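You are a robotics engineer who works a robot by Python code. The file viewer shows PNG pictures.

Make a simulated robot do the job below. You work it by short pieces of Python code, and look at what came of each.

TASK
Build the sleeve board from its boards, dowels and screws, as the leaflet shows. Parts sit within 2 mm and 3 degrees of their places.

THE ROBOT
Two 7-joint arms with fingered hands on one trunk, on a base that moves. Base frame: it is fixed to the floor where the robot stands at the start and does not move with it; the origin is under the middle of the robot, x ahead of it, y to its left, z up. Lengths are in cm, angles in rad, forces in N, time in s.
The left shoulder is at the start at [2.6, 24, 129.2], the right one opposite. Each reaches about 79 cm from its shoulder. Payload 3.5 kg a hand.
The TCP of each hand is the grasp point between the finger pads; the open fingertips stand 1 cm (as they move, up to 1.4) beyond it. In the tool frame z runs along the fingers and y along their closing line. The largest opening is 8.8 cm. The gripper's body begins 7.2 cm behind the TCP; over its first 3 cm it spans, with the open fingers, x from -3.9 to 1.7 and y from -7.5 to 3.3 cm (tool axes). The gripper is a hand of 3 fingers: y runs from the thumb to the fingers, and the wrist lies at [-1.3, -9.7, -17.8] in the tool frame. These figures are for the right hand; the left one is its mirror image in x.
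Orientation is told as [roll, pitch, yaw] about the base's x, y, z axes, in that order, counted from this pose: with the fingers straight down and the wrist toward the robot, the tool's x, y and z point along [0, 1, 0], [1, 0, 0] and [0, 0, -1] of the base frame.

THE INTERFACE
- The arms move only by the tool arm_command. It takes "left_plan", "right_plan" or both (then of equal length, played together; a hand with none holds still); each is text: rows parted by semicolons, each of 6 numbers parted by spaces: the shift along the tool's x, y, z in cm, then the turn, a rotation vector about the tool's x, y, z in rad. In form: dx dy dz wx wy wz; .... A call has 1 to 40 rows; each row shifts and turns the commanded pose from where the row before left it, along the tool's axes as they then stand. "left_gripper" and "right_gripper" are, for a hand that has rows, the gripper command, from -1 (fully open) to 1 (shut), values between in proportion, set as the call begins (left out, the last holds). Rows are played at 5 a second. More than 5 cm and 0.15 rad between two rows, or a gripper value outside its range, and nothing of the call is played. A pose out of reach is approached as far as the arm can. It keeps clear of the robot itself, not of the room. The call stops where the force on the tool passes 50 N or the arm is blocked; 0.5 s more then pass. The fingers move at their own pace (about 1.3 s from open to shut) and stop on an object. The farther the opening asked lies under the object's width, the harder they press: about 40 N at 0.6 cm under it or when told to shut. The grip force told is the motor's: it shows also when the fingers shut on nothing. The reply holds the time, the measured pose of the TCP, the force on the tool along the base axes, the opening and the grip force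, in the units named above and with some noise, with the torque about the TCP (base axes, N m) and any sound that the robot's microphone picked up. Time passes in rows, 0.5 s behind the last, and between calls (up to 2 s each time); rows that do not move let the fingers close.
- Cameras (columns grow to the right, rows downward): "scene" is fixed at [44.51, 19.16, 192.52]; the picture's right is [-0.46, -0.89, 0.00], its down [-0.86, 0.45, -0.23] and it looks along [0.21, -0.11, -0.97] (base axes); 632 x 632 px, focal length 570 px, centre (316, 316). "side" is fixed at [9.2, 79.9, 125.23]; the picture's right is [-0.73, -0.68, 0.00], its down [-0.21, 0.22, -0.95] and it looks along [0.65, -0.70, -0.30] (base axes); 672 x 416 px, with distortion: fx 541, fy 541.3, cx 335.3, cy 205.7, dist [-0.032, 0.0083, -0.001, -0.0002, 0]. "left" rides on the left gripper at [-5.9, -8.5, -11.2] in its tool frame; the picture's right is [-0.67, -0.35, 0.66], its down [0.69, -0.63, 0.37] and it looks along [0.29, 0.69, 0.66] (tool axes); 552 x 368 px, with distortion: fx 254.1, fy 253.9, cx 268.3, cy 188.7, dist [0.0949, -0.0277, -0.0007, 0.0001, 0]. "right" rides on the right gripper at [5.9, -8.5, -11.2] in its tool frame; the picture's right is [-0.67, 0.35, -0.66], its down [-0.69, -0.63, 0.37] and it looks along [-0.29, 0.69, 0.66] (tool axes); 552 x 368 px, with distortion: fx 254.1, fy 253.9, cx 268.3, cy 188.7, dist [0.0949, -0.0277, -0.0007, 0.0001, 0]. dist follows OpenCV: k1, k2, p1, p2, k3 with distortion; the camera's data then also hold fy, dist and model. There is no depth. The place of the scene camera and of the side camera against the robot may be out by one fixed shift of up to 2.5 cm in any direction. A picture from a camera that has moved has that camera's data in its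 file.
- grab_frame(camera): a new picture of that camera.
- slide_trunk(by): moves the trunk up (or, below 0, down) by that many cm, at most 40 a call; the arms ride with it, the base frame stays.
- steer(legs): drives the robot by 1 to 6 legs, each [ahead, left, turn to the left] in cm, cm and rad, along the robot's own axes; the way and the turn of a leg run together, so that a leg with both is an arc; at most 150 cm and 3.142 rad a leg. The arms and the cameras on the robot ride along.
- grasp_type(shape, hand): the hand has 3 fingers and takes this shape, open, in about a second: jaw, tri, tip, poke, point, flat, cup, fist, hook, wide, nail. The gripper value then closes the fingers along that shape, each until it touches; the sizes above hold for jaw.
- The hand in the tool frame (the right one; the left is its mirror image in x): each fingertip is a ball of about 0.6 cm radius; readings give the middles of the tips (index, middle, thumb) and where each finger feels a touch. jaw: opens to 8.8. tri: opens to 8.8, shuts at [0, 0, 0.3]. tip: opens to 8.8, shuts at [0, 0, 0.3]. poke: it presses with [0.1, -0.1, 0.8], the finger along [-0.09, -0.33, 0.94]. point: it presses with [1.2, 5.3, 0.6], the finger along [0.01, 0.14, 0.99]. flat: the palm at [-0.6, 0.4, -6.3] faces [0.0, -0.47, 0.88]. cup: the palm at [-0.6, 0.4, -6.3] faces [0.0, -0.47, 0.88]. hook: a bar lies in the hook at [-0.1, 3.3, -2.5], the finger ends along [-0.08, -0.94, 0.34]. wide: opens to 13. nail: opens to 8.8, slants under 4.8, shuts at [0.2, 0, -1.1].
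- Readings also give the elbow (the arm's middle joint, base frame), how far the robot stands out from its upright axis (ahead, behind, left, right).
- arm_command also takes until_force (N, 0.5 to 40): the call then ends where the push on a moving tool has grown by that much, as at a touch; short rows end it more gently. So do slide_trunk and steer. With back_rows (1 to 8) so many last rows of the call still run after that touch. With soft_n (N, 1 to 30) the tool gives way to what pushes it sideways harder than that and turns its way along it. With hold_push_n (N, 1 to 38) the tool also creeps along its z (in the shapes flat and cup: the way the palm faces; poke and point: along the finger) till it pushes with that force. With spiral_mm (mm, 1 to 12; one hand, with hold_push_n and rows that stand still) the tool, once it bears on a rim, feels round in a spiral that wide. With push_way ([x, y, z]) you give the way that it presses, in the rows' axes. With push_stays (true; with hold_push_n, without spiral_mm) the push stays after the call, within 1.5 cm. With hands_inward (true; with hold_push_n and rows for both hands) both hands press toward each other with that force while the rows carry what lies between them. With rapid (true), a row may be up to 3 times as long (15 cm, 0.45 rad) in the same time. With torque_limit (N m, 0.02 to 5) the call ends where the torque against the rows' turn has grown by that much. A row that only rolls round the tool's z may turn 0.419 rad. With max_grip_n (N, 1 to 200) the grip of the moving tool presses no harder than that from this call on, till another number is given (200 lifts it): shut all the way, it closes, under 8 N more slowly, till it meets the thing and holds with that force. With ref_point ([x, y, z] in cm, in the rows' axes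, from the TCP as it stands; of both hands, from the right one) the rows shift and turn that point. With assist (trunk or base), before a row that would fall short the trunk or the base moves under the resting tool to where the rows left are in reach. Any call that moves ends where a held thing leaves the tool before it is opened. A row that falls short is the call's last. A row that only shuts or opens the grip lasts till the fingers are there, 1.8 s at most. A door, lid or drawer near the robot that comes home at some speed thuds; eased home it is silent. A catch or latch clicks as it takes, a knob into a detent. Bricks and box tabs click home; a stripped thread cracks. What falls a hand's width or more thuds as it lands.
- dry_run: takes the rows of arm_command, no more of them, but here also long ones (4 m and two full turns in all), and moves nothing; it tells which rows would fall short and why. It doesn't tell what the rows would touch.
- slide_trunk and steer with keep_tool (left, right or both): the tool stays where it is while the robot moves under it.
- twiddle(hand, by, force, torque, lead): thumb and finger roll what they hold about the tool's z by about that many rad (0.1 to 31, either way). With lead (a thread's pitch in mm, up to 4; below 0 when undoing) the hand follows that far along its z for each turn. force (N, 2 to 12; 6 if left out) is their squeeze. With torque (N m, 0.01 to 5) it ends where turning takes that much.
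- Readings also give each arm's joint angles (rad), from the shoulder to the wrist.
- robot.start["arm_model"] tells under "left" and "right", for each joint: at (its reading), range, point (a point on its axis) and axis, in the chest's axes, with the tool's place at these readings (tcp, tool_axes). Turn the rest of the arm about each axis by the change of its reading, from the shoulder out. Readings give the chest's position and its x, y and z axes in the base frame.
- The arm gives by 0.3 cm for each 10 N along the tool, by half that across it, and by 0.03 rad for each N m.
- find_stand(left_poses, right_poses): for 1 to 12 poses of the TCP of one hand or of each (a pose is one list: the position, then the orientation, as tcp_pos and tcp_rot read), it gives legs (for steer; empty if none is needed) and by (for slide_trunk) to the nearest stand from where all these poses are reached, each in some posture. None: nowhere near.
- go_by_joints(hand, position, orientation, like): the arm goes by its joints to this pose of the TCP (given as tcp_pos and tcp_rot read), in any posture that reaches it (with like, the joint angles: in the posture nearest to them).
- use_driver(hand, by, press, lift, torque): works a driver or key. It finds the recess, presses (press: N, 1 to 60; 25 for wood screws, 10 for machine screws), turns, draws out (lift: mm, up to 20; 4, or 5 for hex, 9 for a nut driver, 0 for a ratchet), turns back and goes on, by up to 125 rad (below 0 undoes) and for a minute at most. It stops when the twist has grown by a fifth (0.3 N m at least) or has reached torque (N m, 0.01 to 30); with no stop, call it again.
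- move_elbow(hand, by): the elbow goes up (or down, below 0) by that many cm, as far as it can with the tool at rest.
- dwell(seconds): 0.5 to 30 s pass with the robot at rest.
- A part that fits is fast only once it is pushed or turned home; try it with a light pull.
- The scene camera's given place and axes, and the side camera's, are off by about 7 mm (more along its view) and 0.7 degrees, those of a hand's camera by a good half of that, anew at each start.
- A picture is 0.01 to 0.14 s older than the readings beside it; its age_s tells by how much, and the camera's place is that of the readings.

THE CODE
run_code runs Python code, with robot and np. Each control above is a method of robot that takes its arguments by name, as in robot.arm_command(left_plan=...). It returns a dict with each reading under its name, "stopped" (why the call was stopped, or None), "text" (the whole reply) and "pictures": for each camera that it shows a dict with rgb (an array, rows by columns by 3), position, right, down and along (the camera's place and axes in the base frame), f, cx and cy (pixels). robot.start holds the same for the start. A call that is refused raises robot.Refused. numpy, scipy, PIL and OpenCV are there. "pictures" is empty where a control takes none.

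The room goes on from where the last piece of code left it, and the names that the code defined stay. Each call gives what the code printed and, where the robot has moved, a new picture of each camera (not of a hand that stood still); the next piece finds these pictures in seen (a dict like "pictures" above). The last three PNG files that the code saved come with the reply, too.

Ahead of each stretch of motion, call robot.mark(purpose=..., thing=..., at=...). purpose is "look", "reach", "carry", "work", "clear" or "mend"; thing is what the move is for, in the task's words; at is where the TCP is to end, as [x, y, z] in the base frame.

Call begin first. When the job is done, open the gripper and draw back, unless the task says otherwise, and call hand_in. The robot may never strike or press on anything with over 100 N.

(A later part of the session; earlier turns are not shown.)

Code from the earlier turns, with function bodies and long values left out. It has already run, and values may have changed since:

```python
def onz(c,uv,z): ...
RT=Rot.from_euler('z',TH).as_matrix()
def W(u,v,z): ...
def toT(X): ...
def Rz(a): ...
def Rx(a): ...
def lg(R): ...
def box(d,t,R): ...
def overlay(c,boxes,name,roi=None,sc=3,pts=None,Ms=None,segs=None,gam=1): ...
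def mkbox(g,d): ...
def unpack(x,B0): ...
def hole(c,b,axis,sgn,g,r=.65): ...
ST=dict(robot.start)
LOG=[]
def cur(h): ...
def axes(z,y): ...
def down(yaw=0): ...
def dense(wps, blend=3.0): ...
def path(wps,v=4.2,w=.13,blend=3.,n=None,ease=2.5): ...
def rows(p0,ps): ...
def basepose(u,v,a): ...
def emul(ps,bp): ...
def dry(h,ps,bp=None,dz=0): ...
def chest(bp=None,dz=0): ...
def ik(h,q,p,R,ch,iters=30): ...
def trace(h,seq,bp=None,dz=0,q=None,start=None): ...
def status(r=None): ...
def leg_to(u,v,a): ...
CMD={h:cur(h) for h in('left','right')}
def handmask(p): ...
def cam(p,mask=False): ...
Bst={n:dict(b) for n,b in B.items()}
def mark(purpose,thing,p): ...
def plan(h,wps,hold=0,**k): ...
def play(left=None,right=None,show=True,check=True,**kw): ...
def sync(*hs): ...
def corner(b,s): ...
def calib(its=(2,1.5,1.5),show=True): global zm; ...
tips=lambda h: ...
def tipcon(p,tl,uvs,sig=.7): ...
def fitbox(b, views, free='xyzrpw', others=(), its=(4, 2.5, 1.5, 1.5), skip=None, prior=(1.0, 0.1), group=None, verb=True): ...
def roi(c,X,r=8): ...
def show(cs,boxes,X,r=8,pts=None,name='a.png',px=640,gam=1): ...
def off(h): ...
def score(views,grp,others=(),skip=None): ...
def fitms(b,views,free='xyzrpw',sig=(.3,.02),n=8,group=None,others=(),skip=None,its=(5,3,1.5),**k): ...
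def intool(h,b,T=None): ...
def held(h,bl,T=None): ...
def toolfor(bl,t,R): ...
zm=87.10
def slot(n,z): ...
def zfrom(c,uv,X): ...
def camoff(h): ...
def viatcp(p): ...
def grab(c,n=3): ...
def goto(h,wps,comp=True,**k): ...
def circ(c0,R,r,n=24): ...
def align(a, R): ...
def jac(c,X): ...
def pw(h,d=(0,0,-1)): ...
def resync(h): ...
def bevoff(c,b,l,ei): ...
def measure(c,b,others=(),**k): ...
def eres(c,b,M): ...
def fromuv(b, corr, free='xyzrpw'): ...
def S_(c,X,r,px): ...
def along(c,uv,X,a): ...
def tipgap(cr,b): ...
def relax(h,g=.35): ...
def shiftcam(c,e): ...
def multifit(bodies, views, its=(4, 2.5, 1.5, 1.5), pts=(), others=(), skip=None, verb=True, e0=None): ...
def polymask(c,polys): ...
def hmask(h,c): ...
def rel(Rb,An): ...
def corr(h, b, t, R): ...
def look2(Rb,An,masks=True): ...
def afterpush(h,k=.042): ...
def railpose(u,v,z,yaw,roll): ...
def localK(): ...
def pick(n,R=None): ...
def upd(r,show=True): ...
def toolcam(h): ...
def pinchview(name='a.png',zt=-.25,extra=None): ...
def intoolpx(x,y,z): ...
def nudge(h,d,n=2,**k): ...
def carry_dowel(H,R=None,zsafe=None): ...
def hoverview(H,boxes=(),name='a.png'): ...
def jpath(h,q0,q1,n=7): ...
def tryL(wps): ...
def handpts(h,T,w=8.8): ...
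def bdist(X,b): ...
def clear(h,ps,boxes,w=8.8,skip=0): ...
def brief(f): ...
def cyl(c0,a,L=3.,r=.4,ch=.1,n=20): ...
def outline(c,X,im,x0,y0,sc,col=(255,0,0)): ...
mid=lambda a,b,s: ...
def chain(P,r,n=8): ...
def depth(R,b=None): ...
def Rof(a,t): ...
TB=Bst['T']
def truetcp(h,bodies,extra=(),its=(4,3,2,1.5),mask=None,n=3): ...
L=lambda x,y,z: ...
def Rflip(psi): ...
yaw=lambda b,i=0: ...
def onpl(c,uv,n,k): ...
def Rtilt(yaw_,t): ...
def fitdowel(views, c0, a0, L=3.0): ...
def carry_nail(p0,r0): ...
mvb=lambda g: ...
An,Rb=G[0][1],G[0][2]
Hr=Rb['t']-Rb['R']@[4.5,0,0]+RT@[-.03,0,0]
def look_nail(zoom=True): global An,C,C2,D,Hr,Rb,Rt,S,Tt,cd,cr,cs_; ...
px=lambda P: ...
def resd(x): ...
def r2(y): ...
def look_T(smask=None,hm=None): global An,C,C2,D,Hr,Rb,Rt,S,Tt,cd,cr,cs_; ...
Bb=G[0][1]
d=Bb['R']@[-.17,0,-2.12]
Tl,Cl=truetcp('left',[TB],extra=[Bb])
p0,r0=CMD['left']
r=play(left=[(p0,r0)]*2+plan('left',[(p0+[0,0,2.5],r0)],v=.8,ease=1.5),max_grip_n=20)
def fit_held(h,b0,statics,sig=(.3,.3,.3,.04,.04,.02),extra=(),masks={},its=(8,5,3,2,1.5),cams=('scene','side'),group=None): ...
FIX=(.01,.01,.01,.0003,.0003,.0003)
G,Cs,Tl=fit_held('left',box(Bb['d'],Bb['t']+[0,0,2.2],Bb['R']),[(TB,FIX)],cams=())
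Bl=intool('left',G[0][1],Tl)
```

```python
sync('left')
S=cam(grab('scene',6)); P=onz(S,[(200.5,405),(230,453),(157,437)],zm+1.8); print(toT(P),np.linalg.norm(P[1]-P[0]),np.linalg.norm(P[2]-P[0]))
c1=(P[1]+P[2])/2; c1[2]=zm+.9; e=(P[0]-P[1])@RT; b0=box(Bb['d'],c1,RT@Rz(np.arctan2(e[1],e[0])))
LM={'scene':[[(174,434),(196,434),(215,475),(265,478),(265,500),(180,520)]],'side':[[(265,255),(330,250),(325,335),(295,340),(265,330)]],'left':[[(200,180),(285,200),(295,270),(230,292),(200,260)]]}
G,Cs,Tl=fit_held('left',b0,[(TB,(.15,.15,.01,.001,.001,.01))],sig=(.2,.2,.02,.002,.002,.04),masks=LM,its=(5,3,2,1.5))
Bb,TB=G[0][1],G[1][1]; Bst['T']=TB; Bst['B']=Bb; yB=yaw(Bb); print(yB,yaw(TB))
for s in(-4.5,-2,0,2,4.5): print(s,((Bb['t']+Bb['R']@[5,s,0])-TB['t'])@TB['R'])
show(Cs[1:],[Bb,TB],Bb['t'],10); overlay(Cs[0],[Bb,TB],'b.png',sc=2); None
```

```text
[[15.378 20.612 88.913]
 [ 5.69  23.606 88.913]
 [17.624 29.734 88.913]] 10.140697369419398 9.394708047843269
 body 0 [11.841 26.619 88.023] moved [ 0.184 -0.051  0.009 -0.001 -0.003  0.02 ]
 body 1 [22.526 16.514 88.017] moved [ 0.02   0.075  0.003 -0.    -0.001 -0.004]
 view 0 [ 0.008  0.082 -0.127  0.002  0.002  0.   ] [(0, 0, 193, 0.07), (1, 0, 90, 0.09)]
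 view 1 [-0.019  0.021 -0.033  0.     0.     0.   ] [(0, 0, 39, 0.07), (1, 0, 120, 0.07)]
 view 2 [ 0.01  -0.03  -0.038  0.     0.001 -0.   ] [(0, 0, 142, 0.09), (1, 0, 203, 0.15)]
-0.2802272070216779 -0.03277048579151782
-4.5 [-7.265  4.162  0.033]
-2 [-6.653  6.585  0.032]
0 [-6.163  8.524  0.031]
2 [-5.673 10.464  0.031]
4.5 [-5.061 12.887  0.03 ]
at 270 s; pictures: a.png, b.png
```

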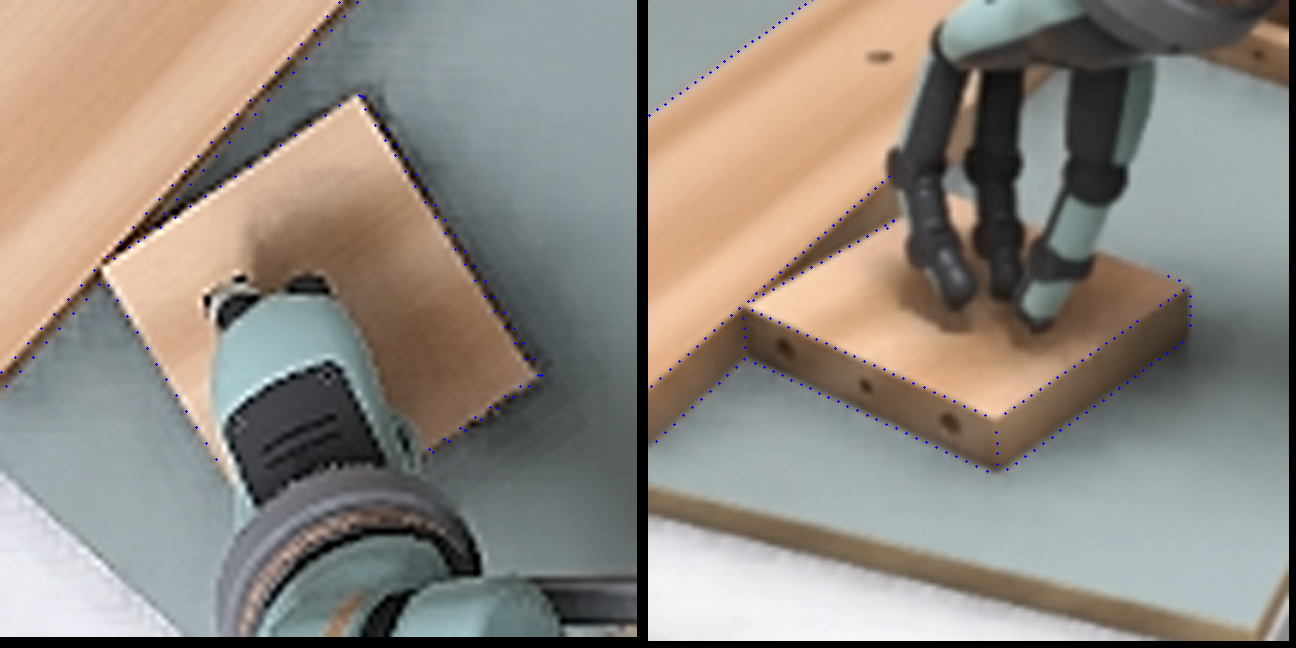

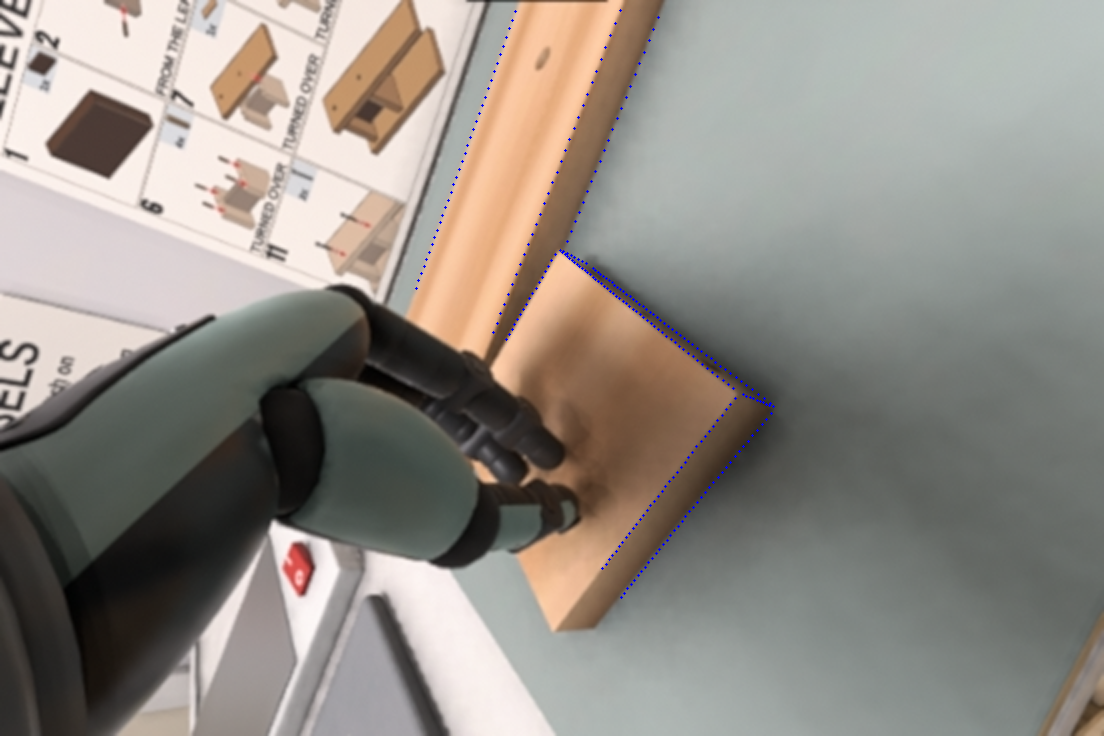

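```python
RB=down(yB-np.pi/2)@Rx(.0); print(RT.T@RB)
pB=Bb['t'].copy(); pB[2]=88.15; pB=pB-RB@[.15,-.15,0]
p0,r0=CMD['left']
wps=[(p0+RT@[.5,0,1.6],mid(r0,RB,.15)),(pB+[0,0,4],mid(r0,RB,.9)),(pB+[0,0,2.2],RB)]
ps=plan('left',wps,v=1.5,w=.13,blend=1); print(len(ps))
Rput=down(yaw(Rb,2)-np.pi-np.pi/2)
trace('left',[(pB,RB),(W(9,15,103),Rput),(Hr+[0,0,1],Rput)]); print(dry('left',ps+[(pB,RB),(W(9,15,103),Rput),(Hr+[0,0,1],Rput)])[:200])
mark('mend','second post',pB)
r=play(left=ps,left_gripper=-.68,max_grip_n=200); print(ST['left_fingertips'])
Tl,Cl=truetcp('left',[Bb,TB]); print(((Tl[0]+np.array(ST['left_fingertips'])@Tl[1].T)-Bb['t'])@Bb['R'])
```

```text
[[ 0.961 -0.277  0.   ]
 [-0.277 -0.961  0.   ]
 [ 0.     0.    -1.   ]]
14
[ 0.64  0.49 -0.19  0.97  1.91 -2.1  -1.07] 0.00 0.000 elbow [-13.  35. 109.] wrist [ 16.  35. 106.]
[ 0.71  0.59 -0.38  1.57  2.18 -2.12 -0.37] 0.00 0.000 elbow [-12.  36. 112.] wrist [ 13.  24. 121.]
[ 0.76  0.27 -0.51  1.47  1.83 -1.95 -0.36] 0.00 0.000 elbow [-10.  27. 109.] wrist [ 12.  10. 117.]
every row is in reach
left fingertips at the last pose, as now bent (base frame): [[62.7, 12.1, 98.5], [64.3, 11.8, 98.5], [63.0, 13.8, 98.6]]
L [11.63  26.589 90.31 ] dcmd [-0.025  0.073 -0.04 ] [ 0.     0.001 -0.003] F [-0.6 -0.3  0.2] M [-0.02 -0.    0.03] w 10.85 0.1
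R [  6.23  -23.556  95.83 ] dcmd [ 0.157 -0.103 -0.383] [-0.001 -0.003  0.003] F [-0.6  1.  -0.1] M [-0.05  0.01  0.  ] w 0.0 0.1
  > left joints allow a turn about the tool's z of: [2.793, -2.618]
[[-0.55, 6.04, -0.41], [1.03, 6.12, -0.29], [0.04, -6.12, -0.45]]
 body 0 [11.839 26.619 88.021] moved [-0.002  0.    -0.002 -0.     0.    -0.   ]
 body 1 [22.529 16.514 88.02 ] moved [ 0.002 -0.     0.003  0.    -0.    -0.   ]
 view 0 [-0.034 -0.052 -0.136  0.005  0.005  0.002] [(0, 0, 123, 0.1), (1, 0, 21, 0.14)]
[[-0.817 -6.143  2.482]
 [ 0.761 -6.224  2.345]
 [-0.21   6.016  2.556]]
at 273 s; pictures: scene, left, side
```

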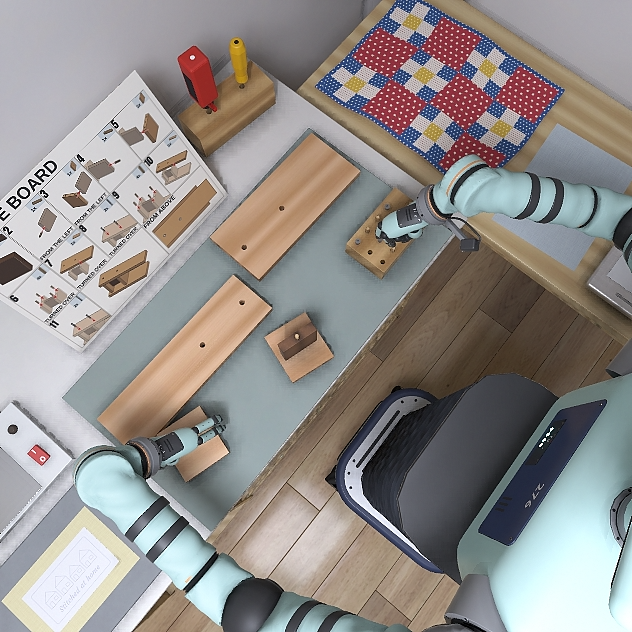

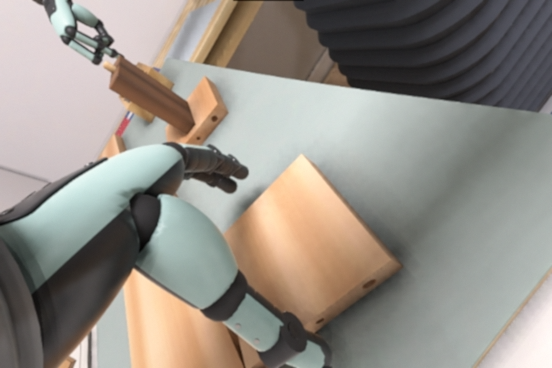

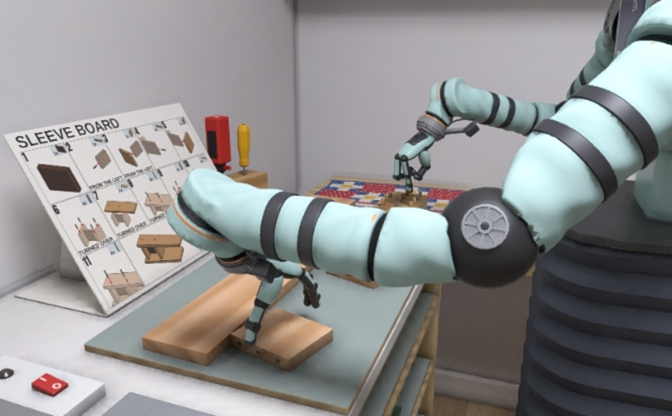

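```python
p0,r0=CMD['left']; d=Bb['R']@[.1,0,0]+[0,0,88.15-Tl[0][2]]; print(d)
r=play(left=plan('left',[(p0+d*[1,1,.5],r0),(p0+d,r0)],v=.9,blend=.3,ease=1.5),until_force=7,show=False); assert not r['stopped']
r=play(left=[CMD['left']],left_gripper=1,max_grip_n=9); print(ST['left_fingertips'])
Tl,Cl=truetcp('left',[Bb,TB]); print(((Tl[0]+np.array(ST['left_fingertips'])@Tl[1].T)-Bb['t'])@Bb['R']); print(((Tl[0]+np.array([t or [0,0,0] for t in ST['left_touch']])@Tl[1].T)-Bb['t'])@Bb['R'])
```

```text
[ 0.099  0.012 -1.958]
L [11.734 26.578 88.41 ] dcmd [-0.017  0.089  0.018] [ 0.001 -0.001  0.   ] F [0.6 0.5 3. ] M [0.03 0.02 0.  ] w 8.23 8.7
R [  6.234 -23.546  95.82 ] dcmd [ 0.161 -0.093 -0.393] [-0.001 -0.003  0.003] F [ 0.5  0.2 -0.2] M [ 0.01 -0.    0.  ] w 0.0 0.2
  > left_touch: [[-0.58, 4.31, -0.35], [0.99, 4.29, 0.27], [0.04, -4.63, -0.37]]
  > left joints allow a turn about the tool's z of: [2.793, -2.443]
[[-0.48, 4.78, 0.2], [0.99, 4.7, 0.33], [0.0, -5.25, 0.03]]
 body 0 [11.84  26.62  88.021] moved [-0.001  0.001 -0.002 -0.    -0.    -0.   ]
 body 1 [22.527 16.514 88.019] moved [ 0.001 -0.     0.002  0.    -0.    -0.   ]
 view 0 [-0.006 -0.279 -0.041  0.004  0.005  0.001] [(0, 0, 140, 0.09), (1, 0, 12, 0.13)]
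[[-0.563 -5.09   0.077]
 [ 0.906 -5.009 -0.065]
 [-0.086  4.939  0.277]]
[[-0.658 -4.622  0.629]
 [ 0.906 -4.599 -0.004]
 [-0.043  4.318  0.675]]
at 277 s; pictures: scene, left, side
```

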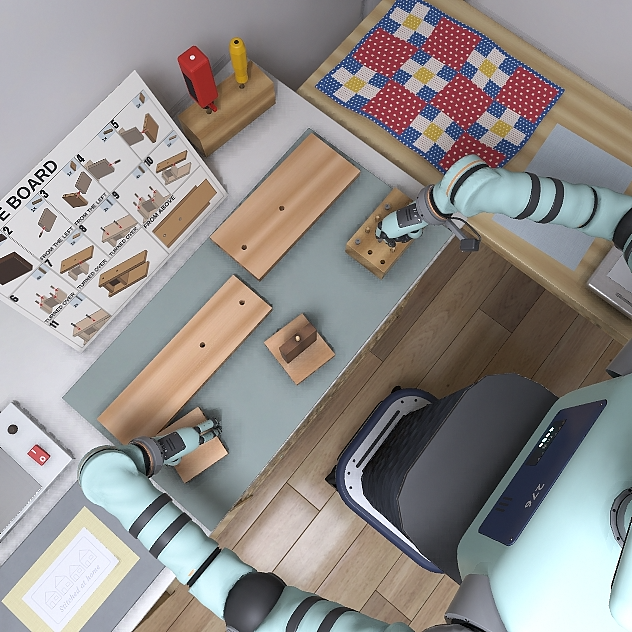

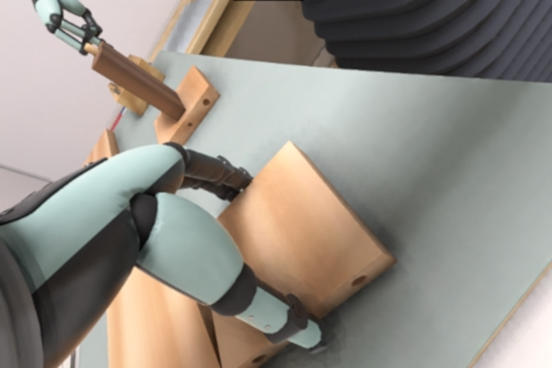

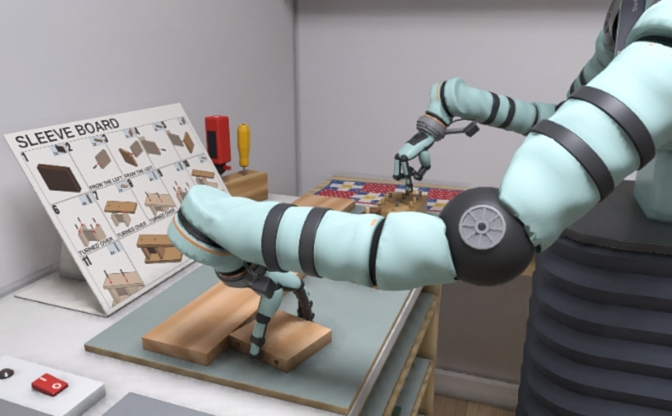

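```python
p0,r0=CMD['left']
mark('carry','second post',Hr+[0,0,1.2])
r=play(left=[(p0,r0)]+plan('left',[(p0+RT@[-.5,-.6,3],r0)],v=.9,ease=1.5),max_grip_n=14); print(ST['left_fingertips'])
LM={'scene':[[(75,470),(150,435),(220,410),(228,440),(175,470),(170,530)]],'side':[[(165,185),(540,185),(540,290),(325,290),(320,310),(270,300),(265,360),(245,360),(240,285),(165,240)]],'left':[[(200,150),(255,160),(255,200),(200,200)],[(230,250),(335,310),(335,368),(280,368),(200,300)]]}
G,Cs,Tl=fit_held('left',box(Bb['d'],Bb['t']+RT@[-.5,-.6,2.9],Bb['R']),[(TB,FIX)],masks=LM)
Bh=G[0][1]; Bl=intool('left',Bh,Tl); print(Bl['t'],Bl['R'],lg(Bh['R']@Bb['R'].T)@RT); overlay(Cs[0],[TB,Bh],'a.png',sc=2); show(Cs[1:],[Bh,TB],Bh['t'],10,name='b.png')
```

```text
STOPPED: stopped in row 6 (left hand): the held thing left the tool; the commanded pose is now the measured one
L [11.24  25.951 90.91 ] dcmd [-0.012  0.062 -0.482] [0.003 0.001 0.001] F [ 0.2  0.7 -0.3] M [ 0.   -0.04  0.02] w 2.7 13.8
R [  6.243 -23.55   95.82 ] dcmd [ 0.17  -0.097 -0.393] [-0.001 -0.003  0.003] F [-0.3  0.6 -0.5] M [0.01 0.01 0.05] w 0.0 0.1
  > left joints allow a turn about the tool's z of: [2.967, -2.618]
  > stopped in row 6 (left hand): the held thing left the tool; the commanded pose is now the measured one
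[[-0.56, 1.53, 0.17], [0.91, 1.83, 0.21], [-0.09, -1.13, 0.0]]
 body 0 [11.115 26.02  90.417] moved [-0.226  0.001 -0.506 -0.045 -0.061 -0.016]
 body 1 [22.529 16.513 88.021] moved [ 0.003 -0.001  0.004 -0.    -0.    -0.   ]
 view 0 [-0.224  0.11  -0.011  0.001  0.005  0.001] [(0, 0, 23, 0.18), (1, 0, 20, 0.04)]
 view 1 [-0.018  0.023 -0.03   0.     0.     0.   ] [(0, 0, 19, 0.11), (1, 0, 111, 0.07)]
 view 2 [-0.011 -0.008 -0.026  0.     0.    -0.   ] [(0, 0, 32, 0.03), (1, 0, 136, 0.17)]
[0.16  0.015 0.453] [[ 0.997  0.019 -0.081]
 [ 0.017 -0.999 -0.03 ]
 [-0.081  0.028 -0.996]] [-0.045 -0.061 -0.016]
at 279 s; pictures: scene, left, side, a.png, b.png
```

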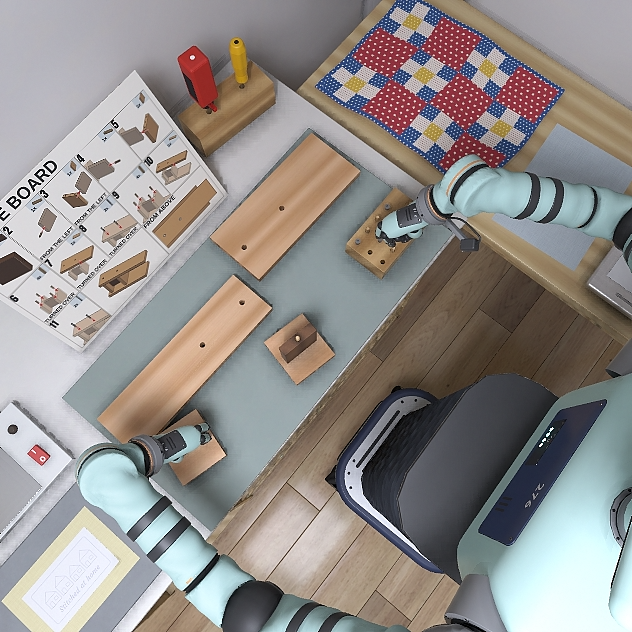

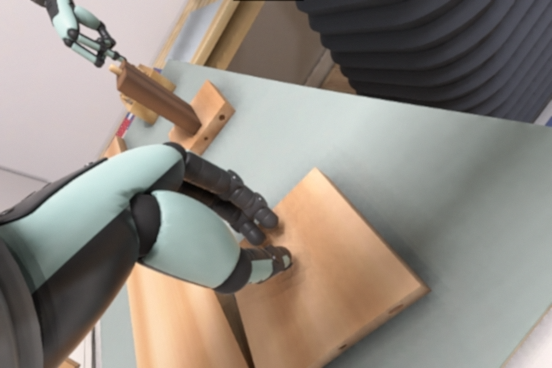

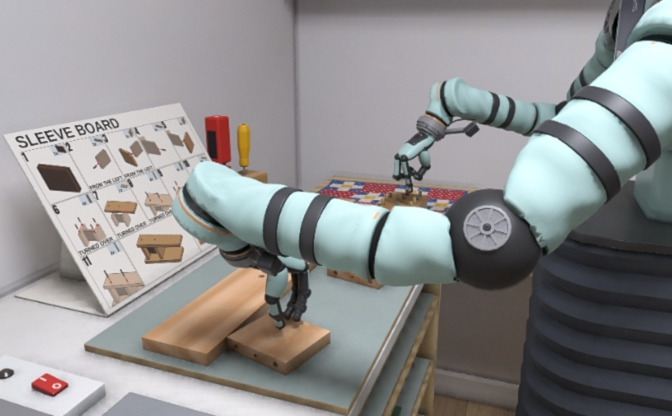

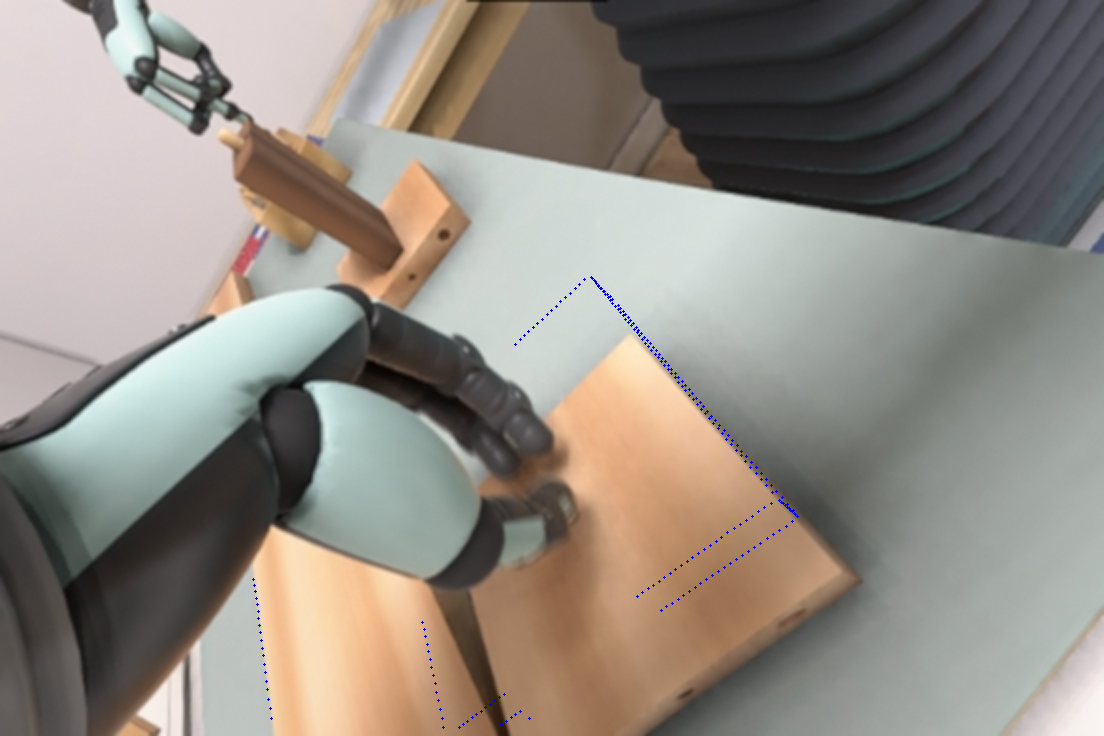

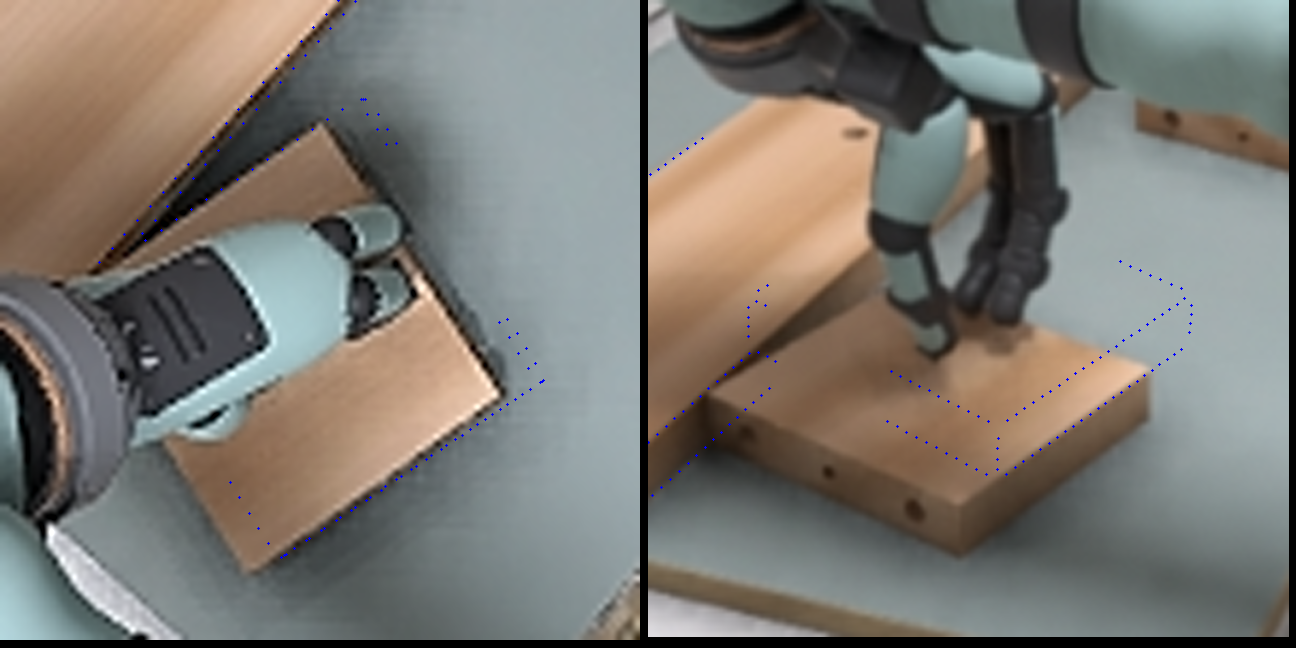

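```python
sync('left'); last=None
for l in LOG:
    k=(l['left_grip_width'],str(l['left_fingertips']))
    if l['clock']<36 or l['clock']>262:
        print(round(l['clock'],1),l.get('left_shape'),l['left_fingertips'],l.get('left_touch'),np.round(toT(l['left_tcp_pos']),2),np.round(np.array(l['left_contact_force'])@RT,1),l['left_grip_width'],l['left_gripper_force'],(l.get('stopped') or '')[:60])
print(robot.start['text'][:3000])
```

```text
2.3 jaw [[-0.42, 4.85, 0.19], [0.91, 5.01, 0.28], [0.05, -4.98, 0.13]] None [  7.78  19.11 109.93] [0.3 0.4 0. ] 8.76 0.1 
6.4 jaw [[-0.42, 4.85, 0.19], [0.91, 5.01, 0.28], [0.05, -4.98, 0.13]] None [11.21 -8.93 94.96] [-0.3 -0.1  0. ] 8.76 0.0 
7.7 jaw [[-0.42, 4.85, 0.19], [0.91, 5.01, 0.28], [0.05, -4.98, 0.13]] None [11.23 -9.14 89.07] [ 0.  -0.7  0.1] 8.76 0.1 
12.1 jaw [[-0.46, -0.34, 0.1], [0.93, 0.03, 0.02], [0.07, 0.2, -0.04]] None [11.23 -9.13 89.11] [ 0.  -0.2  0.6] 0.01 40.6 
14.0 jaw [[-0.39, 4.89, 0.14], [0.95, 5.04, 0.42], [0.01, -5.01, 0.09]] None [  4.67 -10.04  92.05] [-0.5  0.4  0.4] 8.64 0.0 
16.7 jaw [[-0.39, 4.89, 0.14], [0.95, 5.04, 0.42], [0.01, -5.01, 0.09]] [None, [0.58, 5.23, 1.05], None] [  4.46 -10.42  88.15] [ 0.2  0.8 -0.4] 8.64 0.0 stopped in row 11 (left hand): the force on the tool changed
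17.4 jaw [[-0.39, 4.89, 0.14], [0.93, 5.01, 0.38], [0.01, -5.01, 0.09]] None [  4.69 -10.2   88.38] [-0.9  0.  -1.1] 8.57 0.1 
19.1 jaw [[-0.52, 3.6, 0.28], [0.85, 3.69, 0.27], [0.01, -4.15, 0.33]] [[-0.51, 3.24, 0.3], [0.92, 3.11, 0.26], [-0.02, -3.78, -0.17]] [  4.69 -10.2   88.38] [-0.8 -0.4  0.2] 6.64 8.2 
20.3 jaw [[-0.51, 3.59, 0.4], [0.94, 3.59, 0.27], [0.0, -4.09, 0.29]] [[-0.46, 3.19, 0.38], [0.95, 3.33, 0.28], [0.03, -3.77, -0.01]] [  4.68 -10.2   88.39] [0.1 0.7 1.8] 6.6 18.2 
27.2 jaw [[-0.54, 3.46, 0.39], [0.94, 3.59, 0.27], [-0.01, -4.11, 0.31]] [[-0.56, 3.26, 0.24], [0.96, 3.24, 0.35], [0.02, -3.78, 0.0]] [ 6.51 -8.42 92.98] [ 0.6  0.2 -0.2] 6.54 18.3 
28.9 jaw [[-0.45, 3.57, 0.46], [0.94, 3.59, 0.27], [0.2, -4.17, 0.29]] [[-0.43, 3.21, 0.18], [0.89, 3.21, 0.29], [0.14, -3.83, -0.02]] [ 6.36 -8.44 91.83] [-1.4  0.4  1. ] 6.55 18.2 stopped in row 6 (left hand): the force on the tool changed 
30.5 jaw [[-0.45, 3.57, 0.46], [0.87, 3.42, 0.43], [0.06, -4.24, 0.29]] [[-0.35, 3.21, 0.25], [0.89, 3.23, 0.47], [-0.02, -3.89, -0.03]] [ 6.33 -8.42 91.85] [-0.7  1.3  0.7] 6.54 18.4 
31.6 jaw [[-0.45, 3.57, 0.46], [0.87, 3.42, 0.43], [0.06, -4.24, 0.29]] [[-0.35, 3.23, 0.19], [0.83, 3.25, 0.41], [-0.03, -3.76, 0.04]] [ 6.34 -8.42 91.84] [ 0.1 -0.7  1.7] 6.54 18.6 
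33.2 jaw [[-0.45, 3.57, 0.46], [0.87, 3.42, 0.43], [0.06, -4.24, 0.29]] [[-0.46, 3.15, 0.33], [0.9, 3.12, 0.37], [0.01, -3.74, 0.04]] [ 6.33 -8.43 91.84] [ 0.5 -0.  -0.2] 6.54 18.5 
34.4 jaw [[-0.45, 3.57, 0.46], [0.87, 3.42, 0.43], [0.06, -4.24, 0.29]] [[-0.44, 3.19, 0.33], [0.94, 3.2, 0.32], [-0.01, -3.81, 0.01]] [ 6.34 -8.42 91.84] [-0.6 -0.1  0.6] 6.54 18.4 
35.3 jaw [[-0.45, 3.57, 0.46], [0.87, 3.42, 0.43], [0.06, -4.24, 0.29]] [[-0.35, 3.17, 0.18], [0.91, 3.22, 0.37], [0.0, -3.77, -0.05]] [ 6.35 -8.43 91.83] [-0.4 -0.3  0.9] 6.54 17.8 
262.4 wide [[-0.51, 6.28, -0.7], [0.83, 6.28, -0.48], [0.01, -6.43, -0.7]] None [ 9.94 27.83 90.48] [ 0.7 -0.4 -0.3] 11.58 0.1 
263.8 wide [[-0.51, 6.28, -0.7], [0.83, 6.28, -0.48], [0.01, -6.43, -0.7]] None [ 9.86 27.98 88.39] [-0.6  0.1  0.1] 11.58 0.1 
265.5 wide [[-0.46, 5.4, 0.0], [0.95, 5.21, 0.34], [0.02, -5.59, -0.22]] [[-0.55, 4.7, -0.5], [0.89, 4.77, 0.3], [-0.02, -5.28, -0.42]] [ 9.71 27.98 88.63] [0. 0. 4.] 9.38 8.8 
266.1 wide [[-0.53, 5.24, 0.18], [0.95, 5.21, 0.34], [0.1, -5.51, -0.15]] [[-0.5, 4.79, -0.33], [0.91, 4.73, 0.24], [-0.04, -5.22, -0.47]] [ 9.74 27.92 88.53] [-1.2 -0.3  7.2] 9.15 21.8 
267.2 wide [[-0.48, 5.38, -0.07], [0.95, 5.21, 0.34], [0.04, -5.65, -0.16]] [[-0.49, 4.77, -0.58], [0.94, 4.79, 0.25], [-0.01, -5.2, -0.5]] [ 9.87 27.9  88.55] [-0.7  0.7  6.3] 9.36 4.8 
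269.6 wide [[-0.44, 1.24, 0.3], [1.01, 1.76, 0.32], [-0.05, -1.24, 0.12]] None [ 9.71 27.94 90.66] [0.3 0.1 0.4] 1.58 0.0 stopped in row 7 (left hand): the held thing left the tool; 
273.1 wide [[-0.55, 6.04, -0.41], [1.03, 6.12, -0.29], [0.04, -6.12, -0.45]] None [11.63 26.59 90.31] [-0.6 -0.3  0.2] 10.85 0.1 
274.6 wide [[-0.55, 6.04, -0.41], [1.03, 6.12, -0.29], [0.04, -6.12, -0.45]] None [11.74 26.57 88.32] [-0.5 -0.8 -0.5] 10.85 0.0 
276.5 wide [[-0.48, 4.78, 0.2], [0.99, 4.7, 0.33], [0.0, -5.25, 0.03]] [[-0.58, 4.31, -0.35], [0.99, 4.29, 0.27], [0.04, -4.63, -0.37]] [11.73 26.58 88.41] [0.6 0.5 3. ] 8.23 8.7 
278.3 wide [[-0.56, 1.53, 0.17], [0.91, 1.83, 0.21], [-0.09, -1.13, 0.0]] None [11.24 25.95 90.91] [ 0.2  0.7 -0.3] 2.7 13.8 stopped in row 6 (left hand): the held thing left the tool; 
clock: 0.0
left_tcp_pos: [42.56, 19.34, 109.92]
left_tcp_rot: [0.0, 0.003, 0.001]
left_contact_force: [0.5, 0.2, -0.1]
left_ft_torque: [0.02, 0.03, -0.01]
left_grip_width: 8.76
left_gripper_force: 0.0
left_shape: jaw
left_fingertips: [[-0.42, 4.85, 0.19], [0.91, 5.01, 0.28], [0.05, -4.98, 0.13]]
left_joint angles: [0.49, -0.079, 0.075, 2.265, 1.134, -2.836, 1.25]
left_elbow: [17.59, 20.53, 103.69]
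right_tcp_pos: [43.11, -22.84, 110.96]
right_tcp_rot: [-0.001, 0.0, -0.001]
right_contact_force: [0.2, -0.7, 0.6]
right_ft_torque: [-0.04, -0.01, -0.01]
right_grip_width: 8.75
right_gripper_force: 0.0
right_shape: jaw
right_fingertips: [[0.48, 4.95, 0.18], [-0.84, 4.97, 0.36], [0.06, -5.05, 0.07]]
right_joint angles: [0.565, -0.175, 0.284, 2.255, 1.059, -2.841, 1.016]
right_elbow: [19.19, -17.81, 104.5]
trunk travel left (down, up): [-36.5, 9.0]
robot x, y, heading: [0.06, -0.28, -0.002]
stands out: [49.5, 23.0, 30.5, 31.0]
chest position: [-2.07, -0.0, 129.05]
chest axes: [[0.9997, 0.0, -0.0248], [0.0, 1.0, 0.0], [0.0248, 0.0, 0.9997]]
at 279 s; pictures: none, as the robot has not moved
```

```python
S=cam(grab('scene',6)); P=onz(S,[(197,409),(228,454),(184,485)],zm+1.8); c1=(P[0]+P[2])/2; c1[2]=zm+.9; e=(P[0]-P[1])@RT; b0=box(Bb['d'],c1,RT@Rz(np.arctan2(e[1],e[0])))
LM={'scene':[[(75,470),(150,435),(205,420),(214,440),(175,470),(170,530)]],'side':[[(165,185),(540,185),(540,290),(325,290),(312,325),(265,332),(262,290),(240,285),(165,240)]],'left':[[(200,150),(280,200),(295,270),(230,292),(200,260)]]}
P=onz(S,[(264,344),(303,313),(335,353),(297,384)],zm+1.8); c1=P.mean(0); e=(P[1]-P[2]+P[0]-P[3])@RT; ya=np.arctan2(e[1],e[0])
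M=Rz(ya-yaw(An)); c0=An['t'].copy(); c1[2]=c0[2]; mvb=lambda g:box(g['d'],c1+M@(g['t']-c0),M@g['R'])
FREE=(.15,.15,.02,.002,.002,.04)
G,Cs,Tl=fit_held('left',b0,[(TB,(.15,.15,.01,.001,.001,.01)),(mvb(An),FREE),(mvb(Rb),FREE)],sig=FREE,masks=LM,its=(5,3,2,1.5))
Bb,TB,An,Rb=[g[1] for g in G]; Bst['T']=TB; yB=yaw(Bb); Hr=Rb['t']-Rb['R']@[4.5,0,0]; Hr[2]=97.94; print(yB,yaw(TB),yaw(An),yaw(Rb,2)-np.pi)
overlay(Cs[1],[Bb,TB,An,Rb],'a.png',roi=(140,290,350,500),sc=5)
def sidepose(h,b,half,t,axis=1,off=0.,dz=0.):
    # hand h with its two tips (tool y across) on the board's left / right face; t = outward lean
    s=1 if h=='left' else -1; n=b['R'][:,axis]*np.sign((b['R'][:,axis]@RT)[1])*s; e=np.cross(n*s,[0,0,1])
    z=-n*np.sin(t)-np.array([0,0,1])*np.cos(t); R=np.c_[np.cross(e,z),e,z]
    return b['t']+n*(half+.58)+e*off+[0,0,dz]-R@[0,-.05,.28],R
for sh in(0,4,7,10):
    b=box(Bb['d'],Bb['t']-sh*Bb['R'][:,1],Bb['R']); pr=sidepose('right',b,4.5,.38); pl=sidepose('left',b,4.5,.38)
    up=lambda T,z:(T[0]+[0,0,z],T[1])
    t=robot.dry_run(left_plan=rows(cur('left'),[up(pl,4),pl,up(pl,13)]),right_plan=rows(cur('right'),[up(pr,16),pr,up(pr,13)]))['text']
    print(sh,toT(b['t']).round(1),t[:330].replace('\n',' | ')); clear('right',[pr],{'rail':Rb,'A':An},w=3)
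```

```text
body 0 [11.93  27.338 88.025] moved [ 0.058  0.167  0.012 -0.002 -0.001 -0.025]
 body 1 [22.563 16.457 88.02 ] moved [ 0.036 -0.057  0.003 -0.    -0.    -0.   ]
 body 2 [ 8.054  1.335 88.013] moved [-0.027  0.07  -0.011 -0.     0.001 -0.017]
 body 3 [ 8.09   1.315 93.421] moved [-0.021  0.083  0.001  0.    -0.001 -0.021]
 view 0 [-0.031  0.188 -0.197 -0.002  0.002 -0.003] [(0, 0, 171, 0.12), (1, 0, 26, 0.07), (2, 0, 82, 0.08), (3, 0, 148, 0.14)]
 view 1 [-0.014  0.004 -0.022 -0.     0.     0.   ] [(0, 0, 25, 0.06), (1, 0, 111, 0.04), (2, 0, 44, 0.07), (3, 0, 102, 0.08)]
 view 2 [ 0.013 -0.036 -0.018  0.     0.    -0.   ] [(0, 0, 152, 0.13), (1, 0, 152, 0.18)]
-0.2726115767276848 -0.03308904111383902 -0.22588086557112363 -0.19440969309059764
0 [11.9 27.3 88. ] right hand would fall short: row 2 (row 2: the arm would meet the robot's body; short by 2.2 cm and 0.0 rad; another posture of the arm reaches the last pose; with assist the robot looks for a place from which the rows are in reach) | left fingertips at the last pose, as now bent (base frame): [[56.8, 43.3, 101.1], [56.4, 44.5, 10
right {'rail': (10.3, 'row', 0, 'pt', 13), 'A': (11.9, 'row', 0, 'pt', 12)}
4 [10.9 23.5 88. ] every row is in reach | left fingertips at the last pose, as now bent (base frame): [[57.3, 39.3, 101.1], [57.0, 40.6, 100.6], [55.6, 39.6, 100.9]] | right fingertips at the last pose, as now bent (base frame): [[57.6, 29.6, 101.2], [57.6, 27.1, 104.8], [57.6, 28.5, 104.8]]
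right {'rail': (7.4, 'row', 0, 'pt', 12), 'A': (9.1, 'row', 0, 'pt', 12)}
7 [10.  20.6 88. ] every row is in reach | left fingertips at the last pose, as now bent (base frame): [[57.7, 36.3, 101.1], [57.3, 37.6, 100.6], [56.0, 36.6, 100.9]] | right fingertips at the last pose, as now bent (base frame): [[58.0, 26.7, 101.2], [58.0, 24.2, 104.8], [58.0, 25.6, 104.8]]
right {'rail': (5.0, 'row', 0, 'pt', 11), 'A': (6.7, 'row', 0, 'pt', 6)}
10 [ 9.2 17.7 88. ] every row is in reach | left fingertips at the last pose, as now bent (base frame): [[58.1, 33.4, 101.1], [57.7, 34.6, 100.6], [56.4, 33.6, 100.9]] | right fingertips at the last pose, as now bent (base frame): [[58.4, 23.7, 101.2], [58.4, 21.2, 104.8], [58.3, 22.6, 104.8]]
right {'rail': (2.3, 'row', 0, 'pt', 11), 'A': (4.0, 'row', 0, 'pt', 4)}
at 279 s; pictures: scene, left, side, a.png
```

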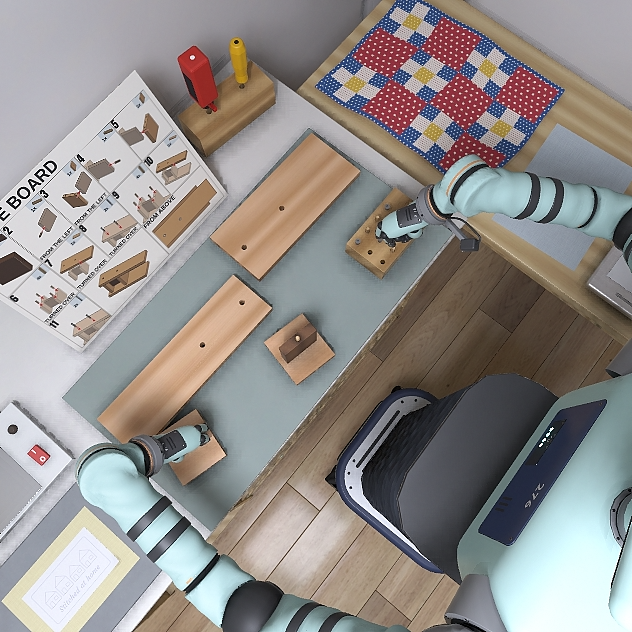

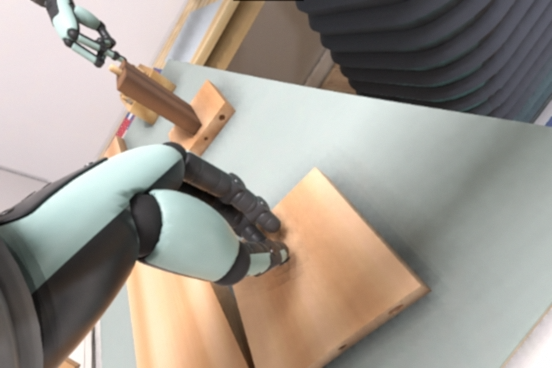

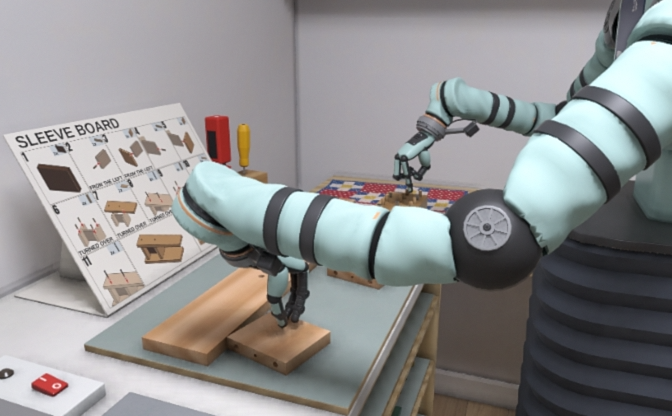

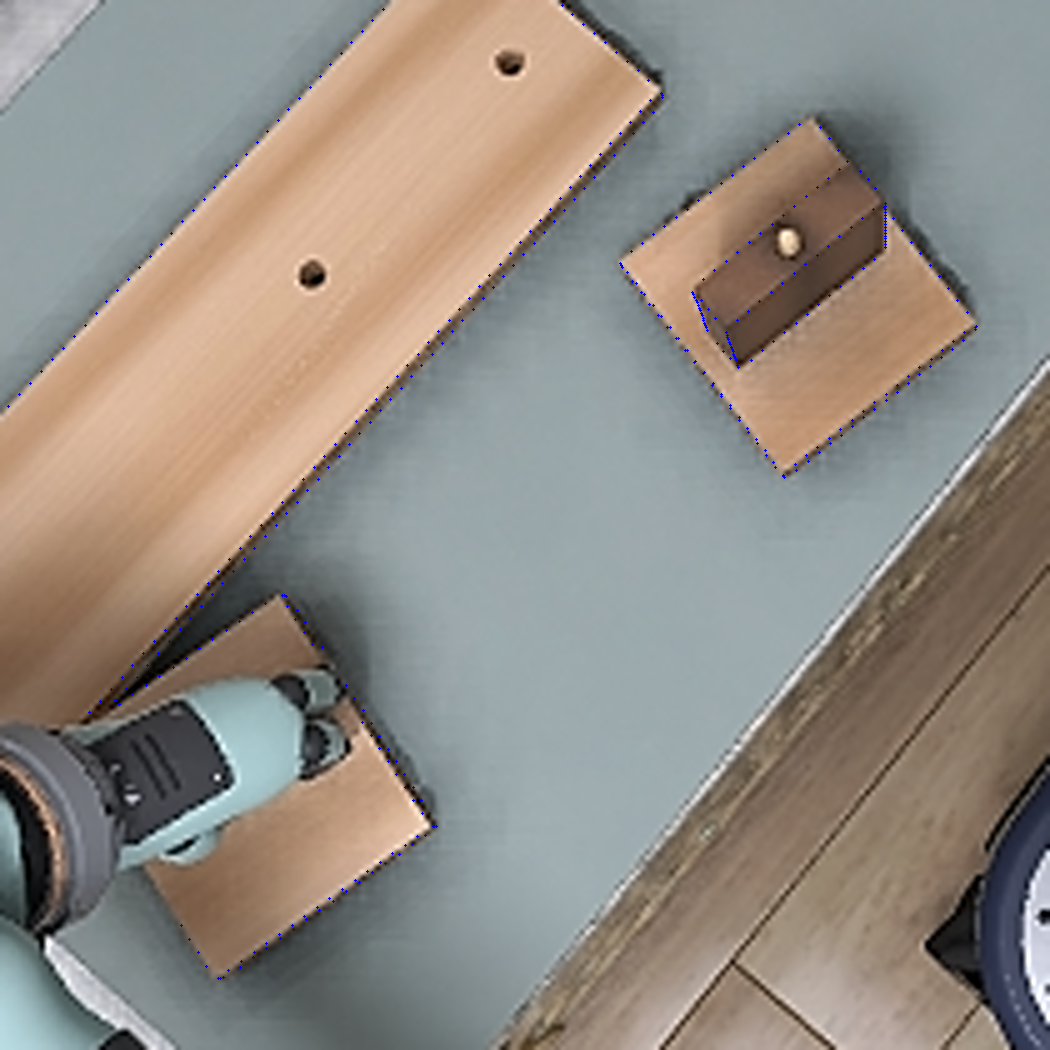

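```python
TL=.36; SH=6.
B1=box(Bb['d'],Bb['t']-SH*Bb['R'][:,1],Bb['R'])
PLp=sidepose('left',Bb,4.5+.7,TL); PRp=sidepose('right',B1,4.5+.1,TL); up=lambda T,z:(T[0]+[0,0,z],T[1])
mark('reach','second post',PRp[0])
upd(robot.grasp_type(shape='tip',hand='left'),False); upd(robot.grasp_type(shape='tip',hand='right'),False)
pl0,rl0=CMD['left']; pr0,rr0=CMD['right']
wr=[(W(6.5,-17,102),mid(rr0,PRp[1],.3)),(W(8,8,104.5),mid(rr0,PRp[1],.95)),up(PRp,9),up(PRp,1.6)]
pr=plan('right',wr,v=3.8,blend=4); wl=[(pl0+RT@[.5,2.5,1.8],mid(rl0,PLp[1],.3)),up(PLp,3.2),up(PLp,1.6)]; pl=plan('left',wl,n=len(pr),blend=1.5)
print(len(pr)); clear('right',pr,{'rail':box([11,7,1.8],Rb['t'],Rb['R']),'A':An},w=5); clear('left',pl,{'B':Bb,'T':TB},w=3)
r=play(left=pl,right=pr,left_gripper=.33,right_gripper=.33,max_grip_n=200); print(ST['left_fingertips'],ST['right_fingertips'])
Tl,Cl=truetcp('left',[Bb,TB]); print(((Tl[0]+np.array(ST['left_fingertips'])@Tl[1].T)-Bb['t'])@Bb['R'])
Tr,Cr=truetcp('right',[Bb,TB]); print(((Tr[0]+np.array(ST['right_fingertips'])@Tr[1].T)-B1['t'])@B1['R'])
```

```text
17
right {'rail': (4.1, 'row', 7, 'pt', 2), 'A': (8.2, 'row', 16, 'pt', 4)}
left {'B': (0.6, 'row', 16, 'pt', 0), 'T': (1.7, 'row', 16, 'pt', 1)}
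L [13.64 33.08 89.94] dcmd [0.079 0.094 0.064] [-0.004 -0.001 -0.002] F [-0.4 -0.7 -0.4] M [-0.   -0.03 -0.01] w 2.66 0.1
R [ 8.932 16.229 89.53 ] dcmd [-0.01  -0.233 -0.379] [-0.002 -0.004  0.003] F [-0.9 -0.4  0.4] M [0.   0.01 0.  ] w 3.01 0.2
  > left joints allow a turn about the tool's z of: [1.047, -2.618]
  > right joints allow a turn about the tool's z of: [0.524, -2.443]
[[0.02, 2.02, 0.44], [0.74, -0.22, -3.99], [0.02, -2.1, 0.29]] [[-0.01, 2.1, 0.27], [-0.8, -0.25, -3.97], [-0.02, -2.13, 0.25]]
 body 0 [11.942 27.337 88.036] moved [ 0.012 -0.001  0.011 -0.    -0.     0.   ]
 body 1 [22.55  16.457 88.01 ] moved [-0.013  0.    -0.01  -0.    -0.     0.   ]
 view 0 [ 0.07   0.058 -0.172 -0.002  0.001 -0.002] [(0, 0, 302, 0.07), (1, 0, 150, 0.08)]
[[ 2.17   5.862  1.323]
 [-0.057  8.125  5.206]
 [-1.95   5.934  1.466]]
 body 0 [11.938 27.335 88.031] moved [ 0.008 -0.004  0.005  0.    -0.    -0.   ]
 body 1 [22.555 16.46  88.015] moved [-0.007  0.003 -0.005 -0.    -0.     0.   ]
 view 0 [-0.064  0.184 -0.02  -0.003  0.001 -0.   ] [(0, 0, 245, 0.07), (1, 0, 135, 0.08)]
[[ 2.097 -5.294  1.217]
 [-0.255 -7.526  4.907]
 [-2.133 -5.321  1.224]]
at 286 s; pictures: scene, right, left, side
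```

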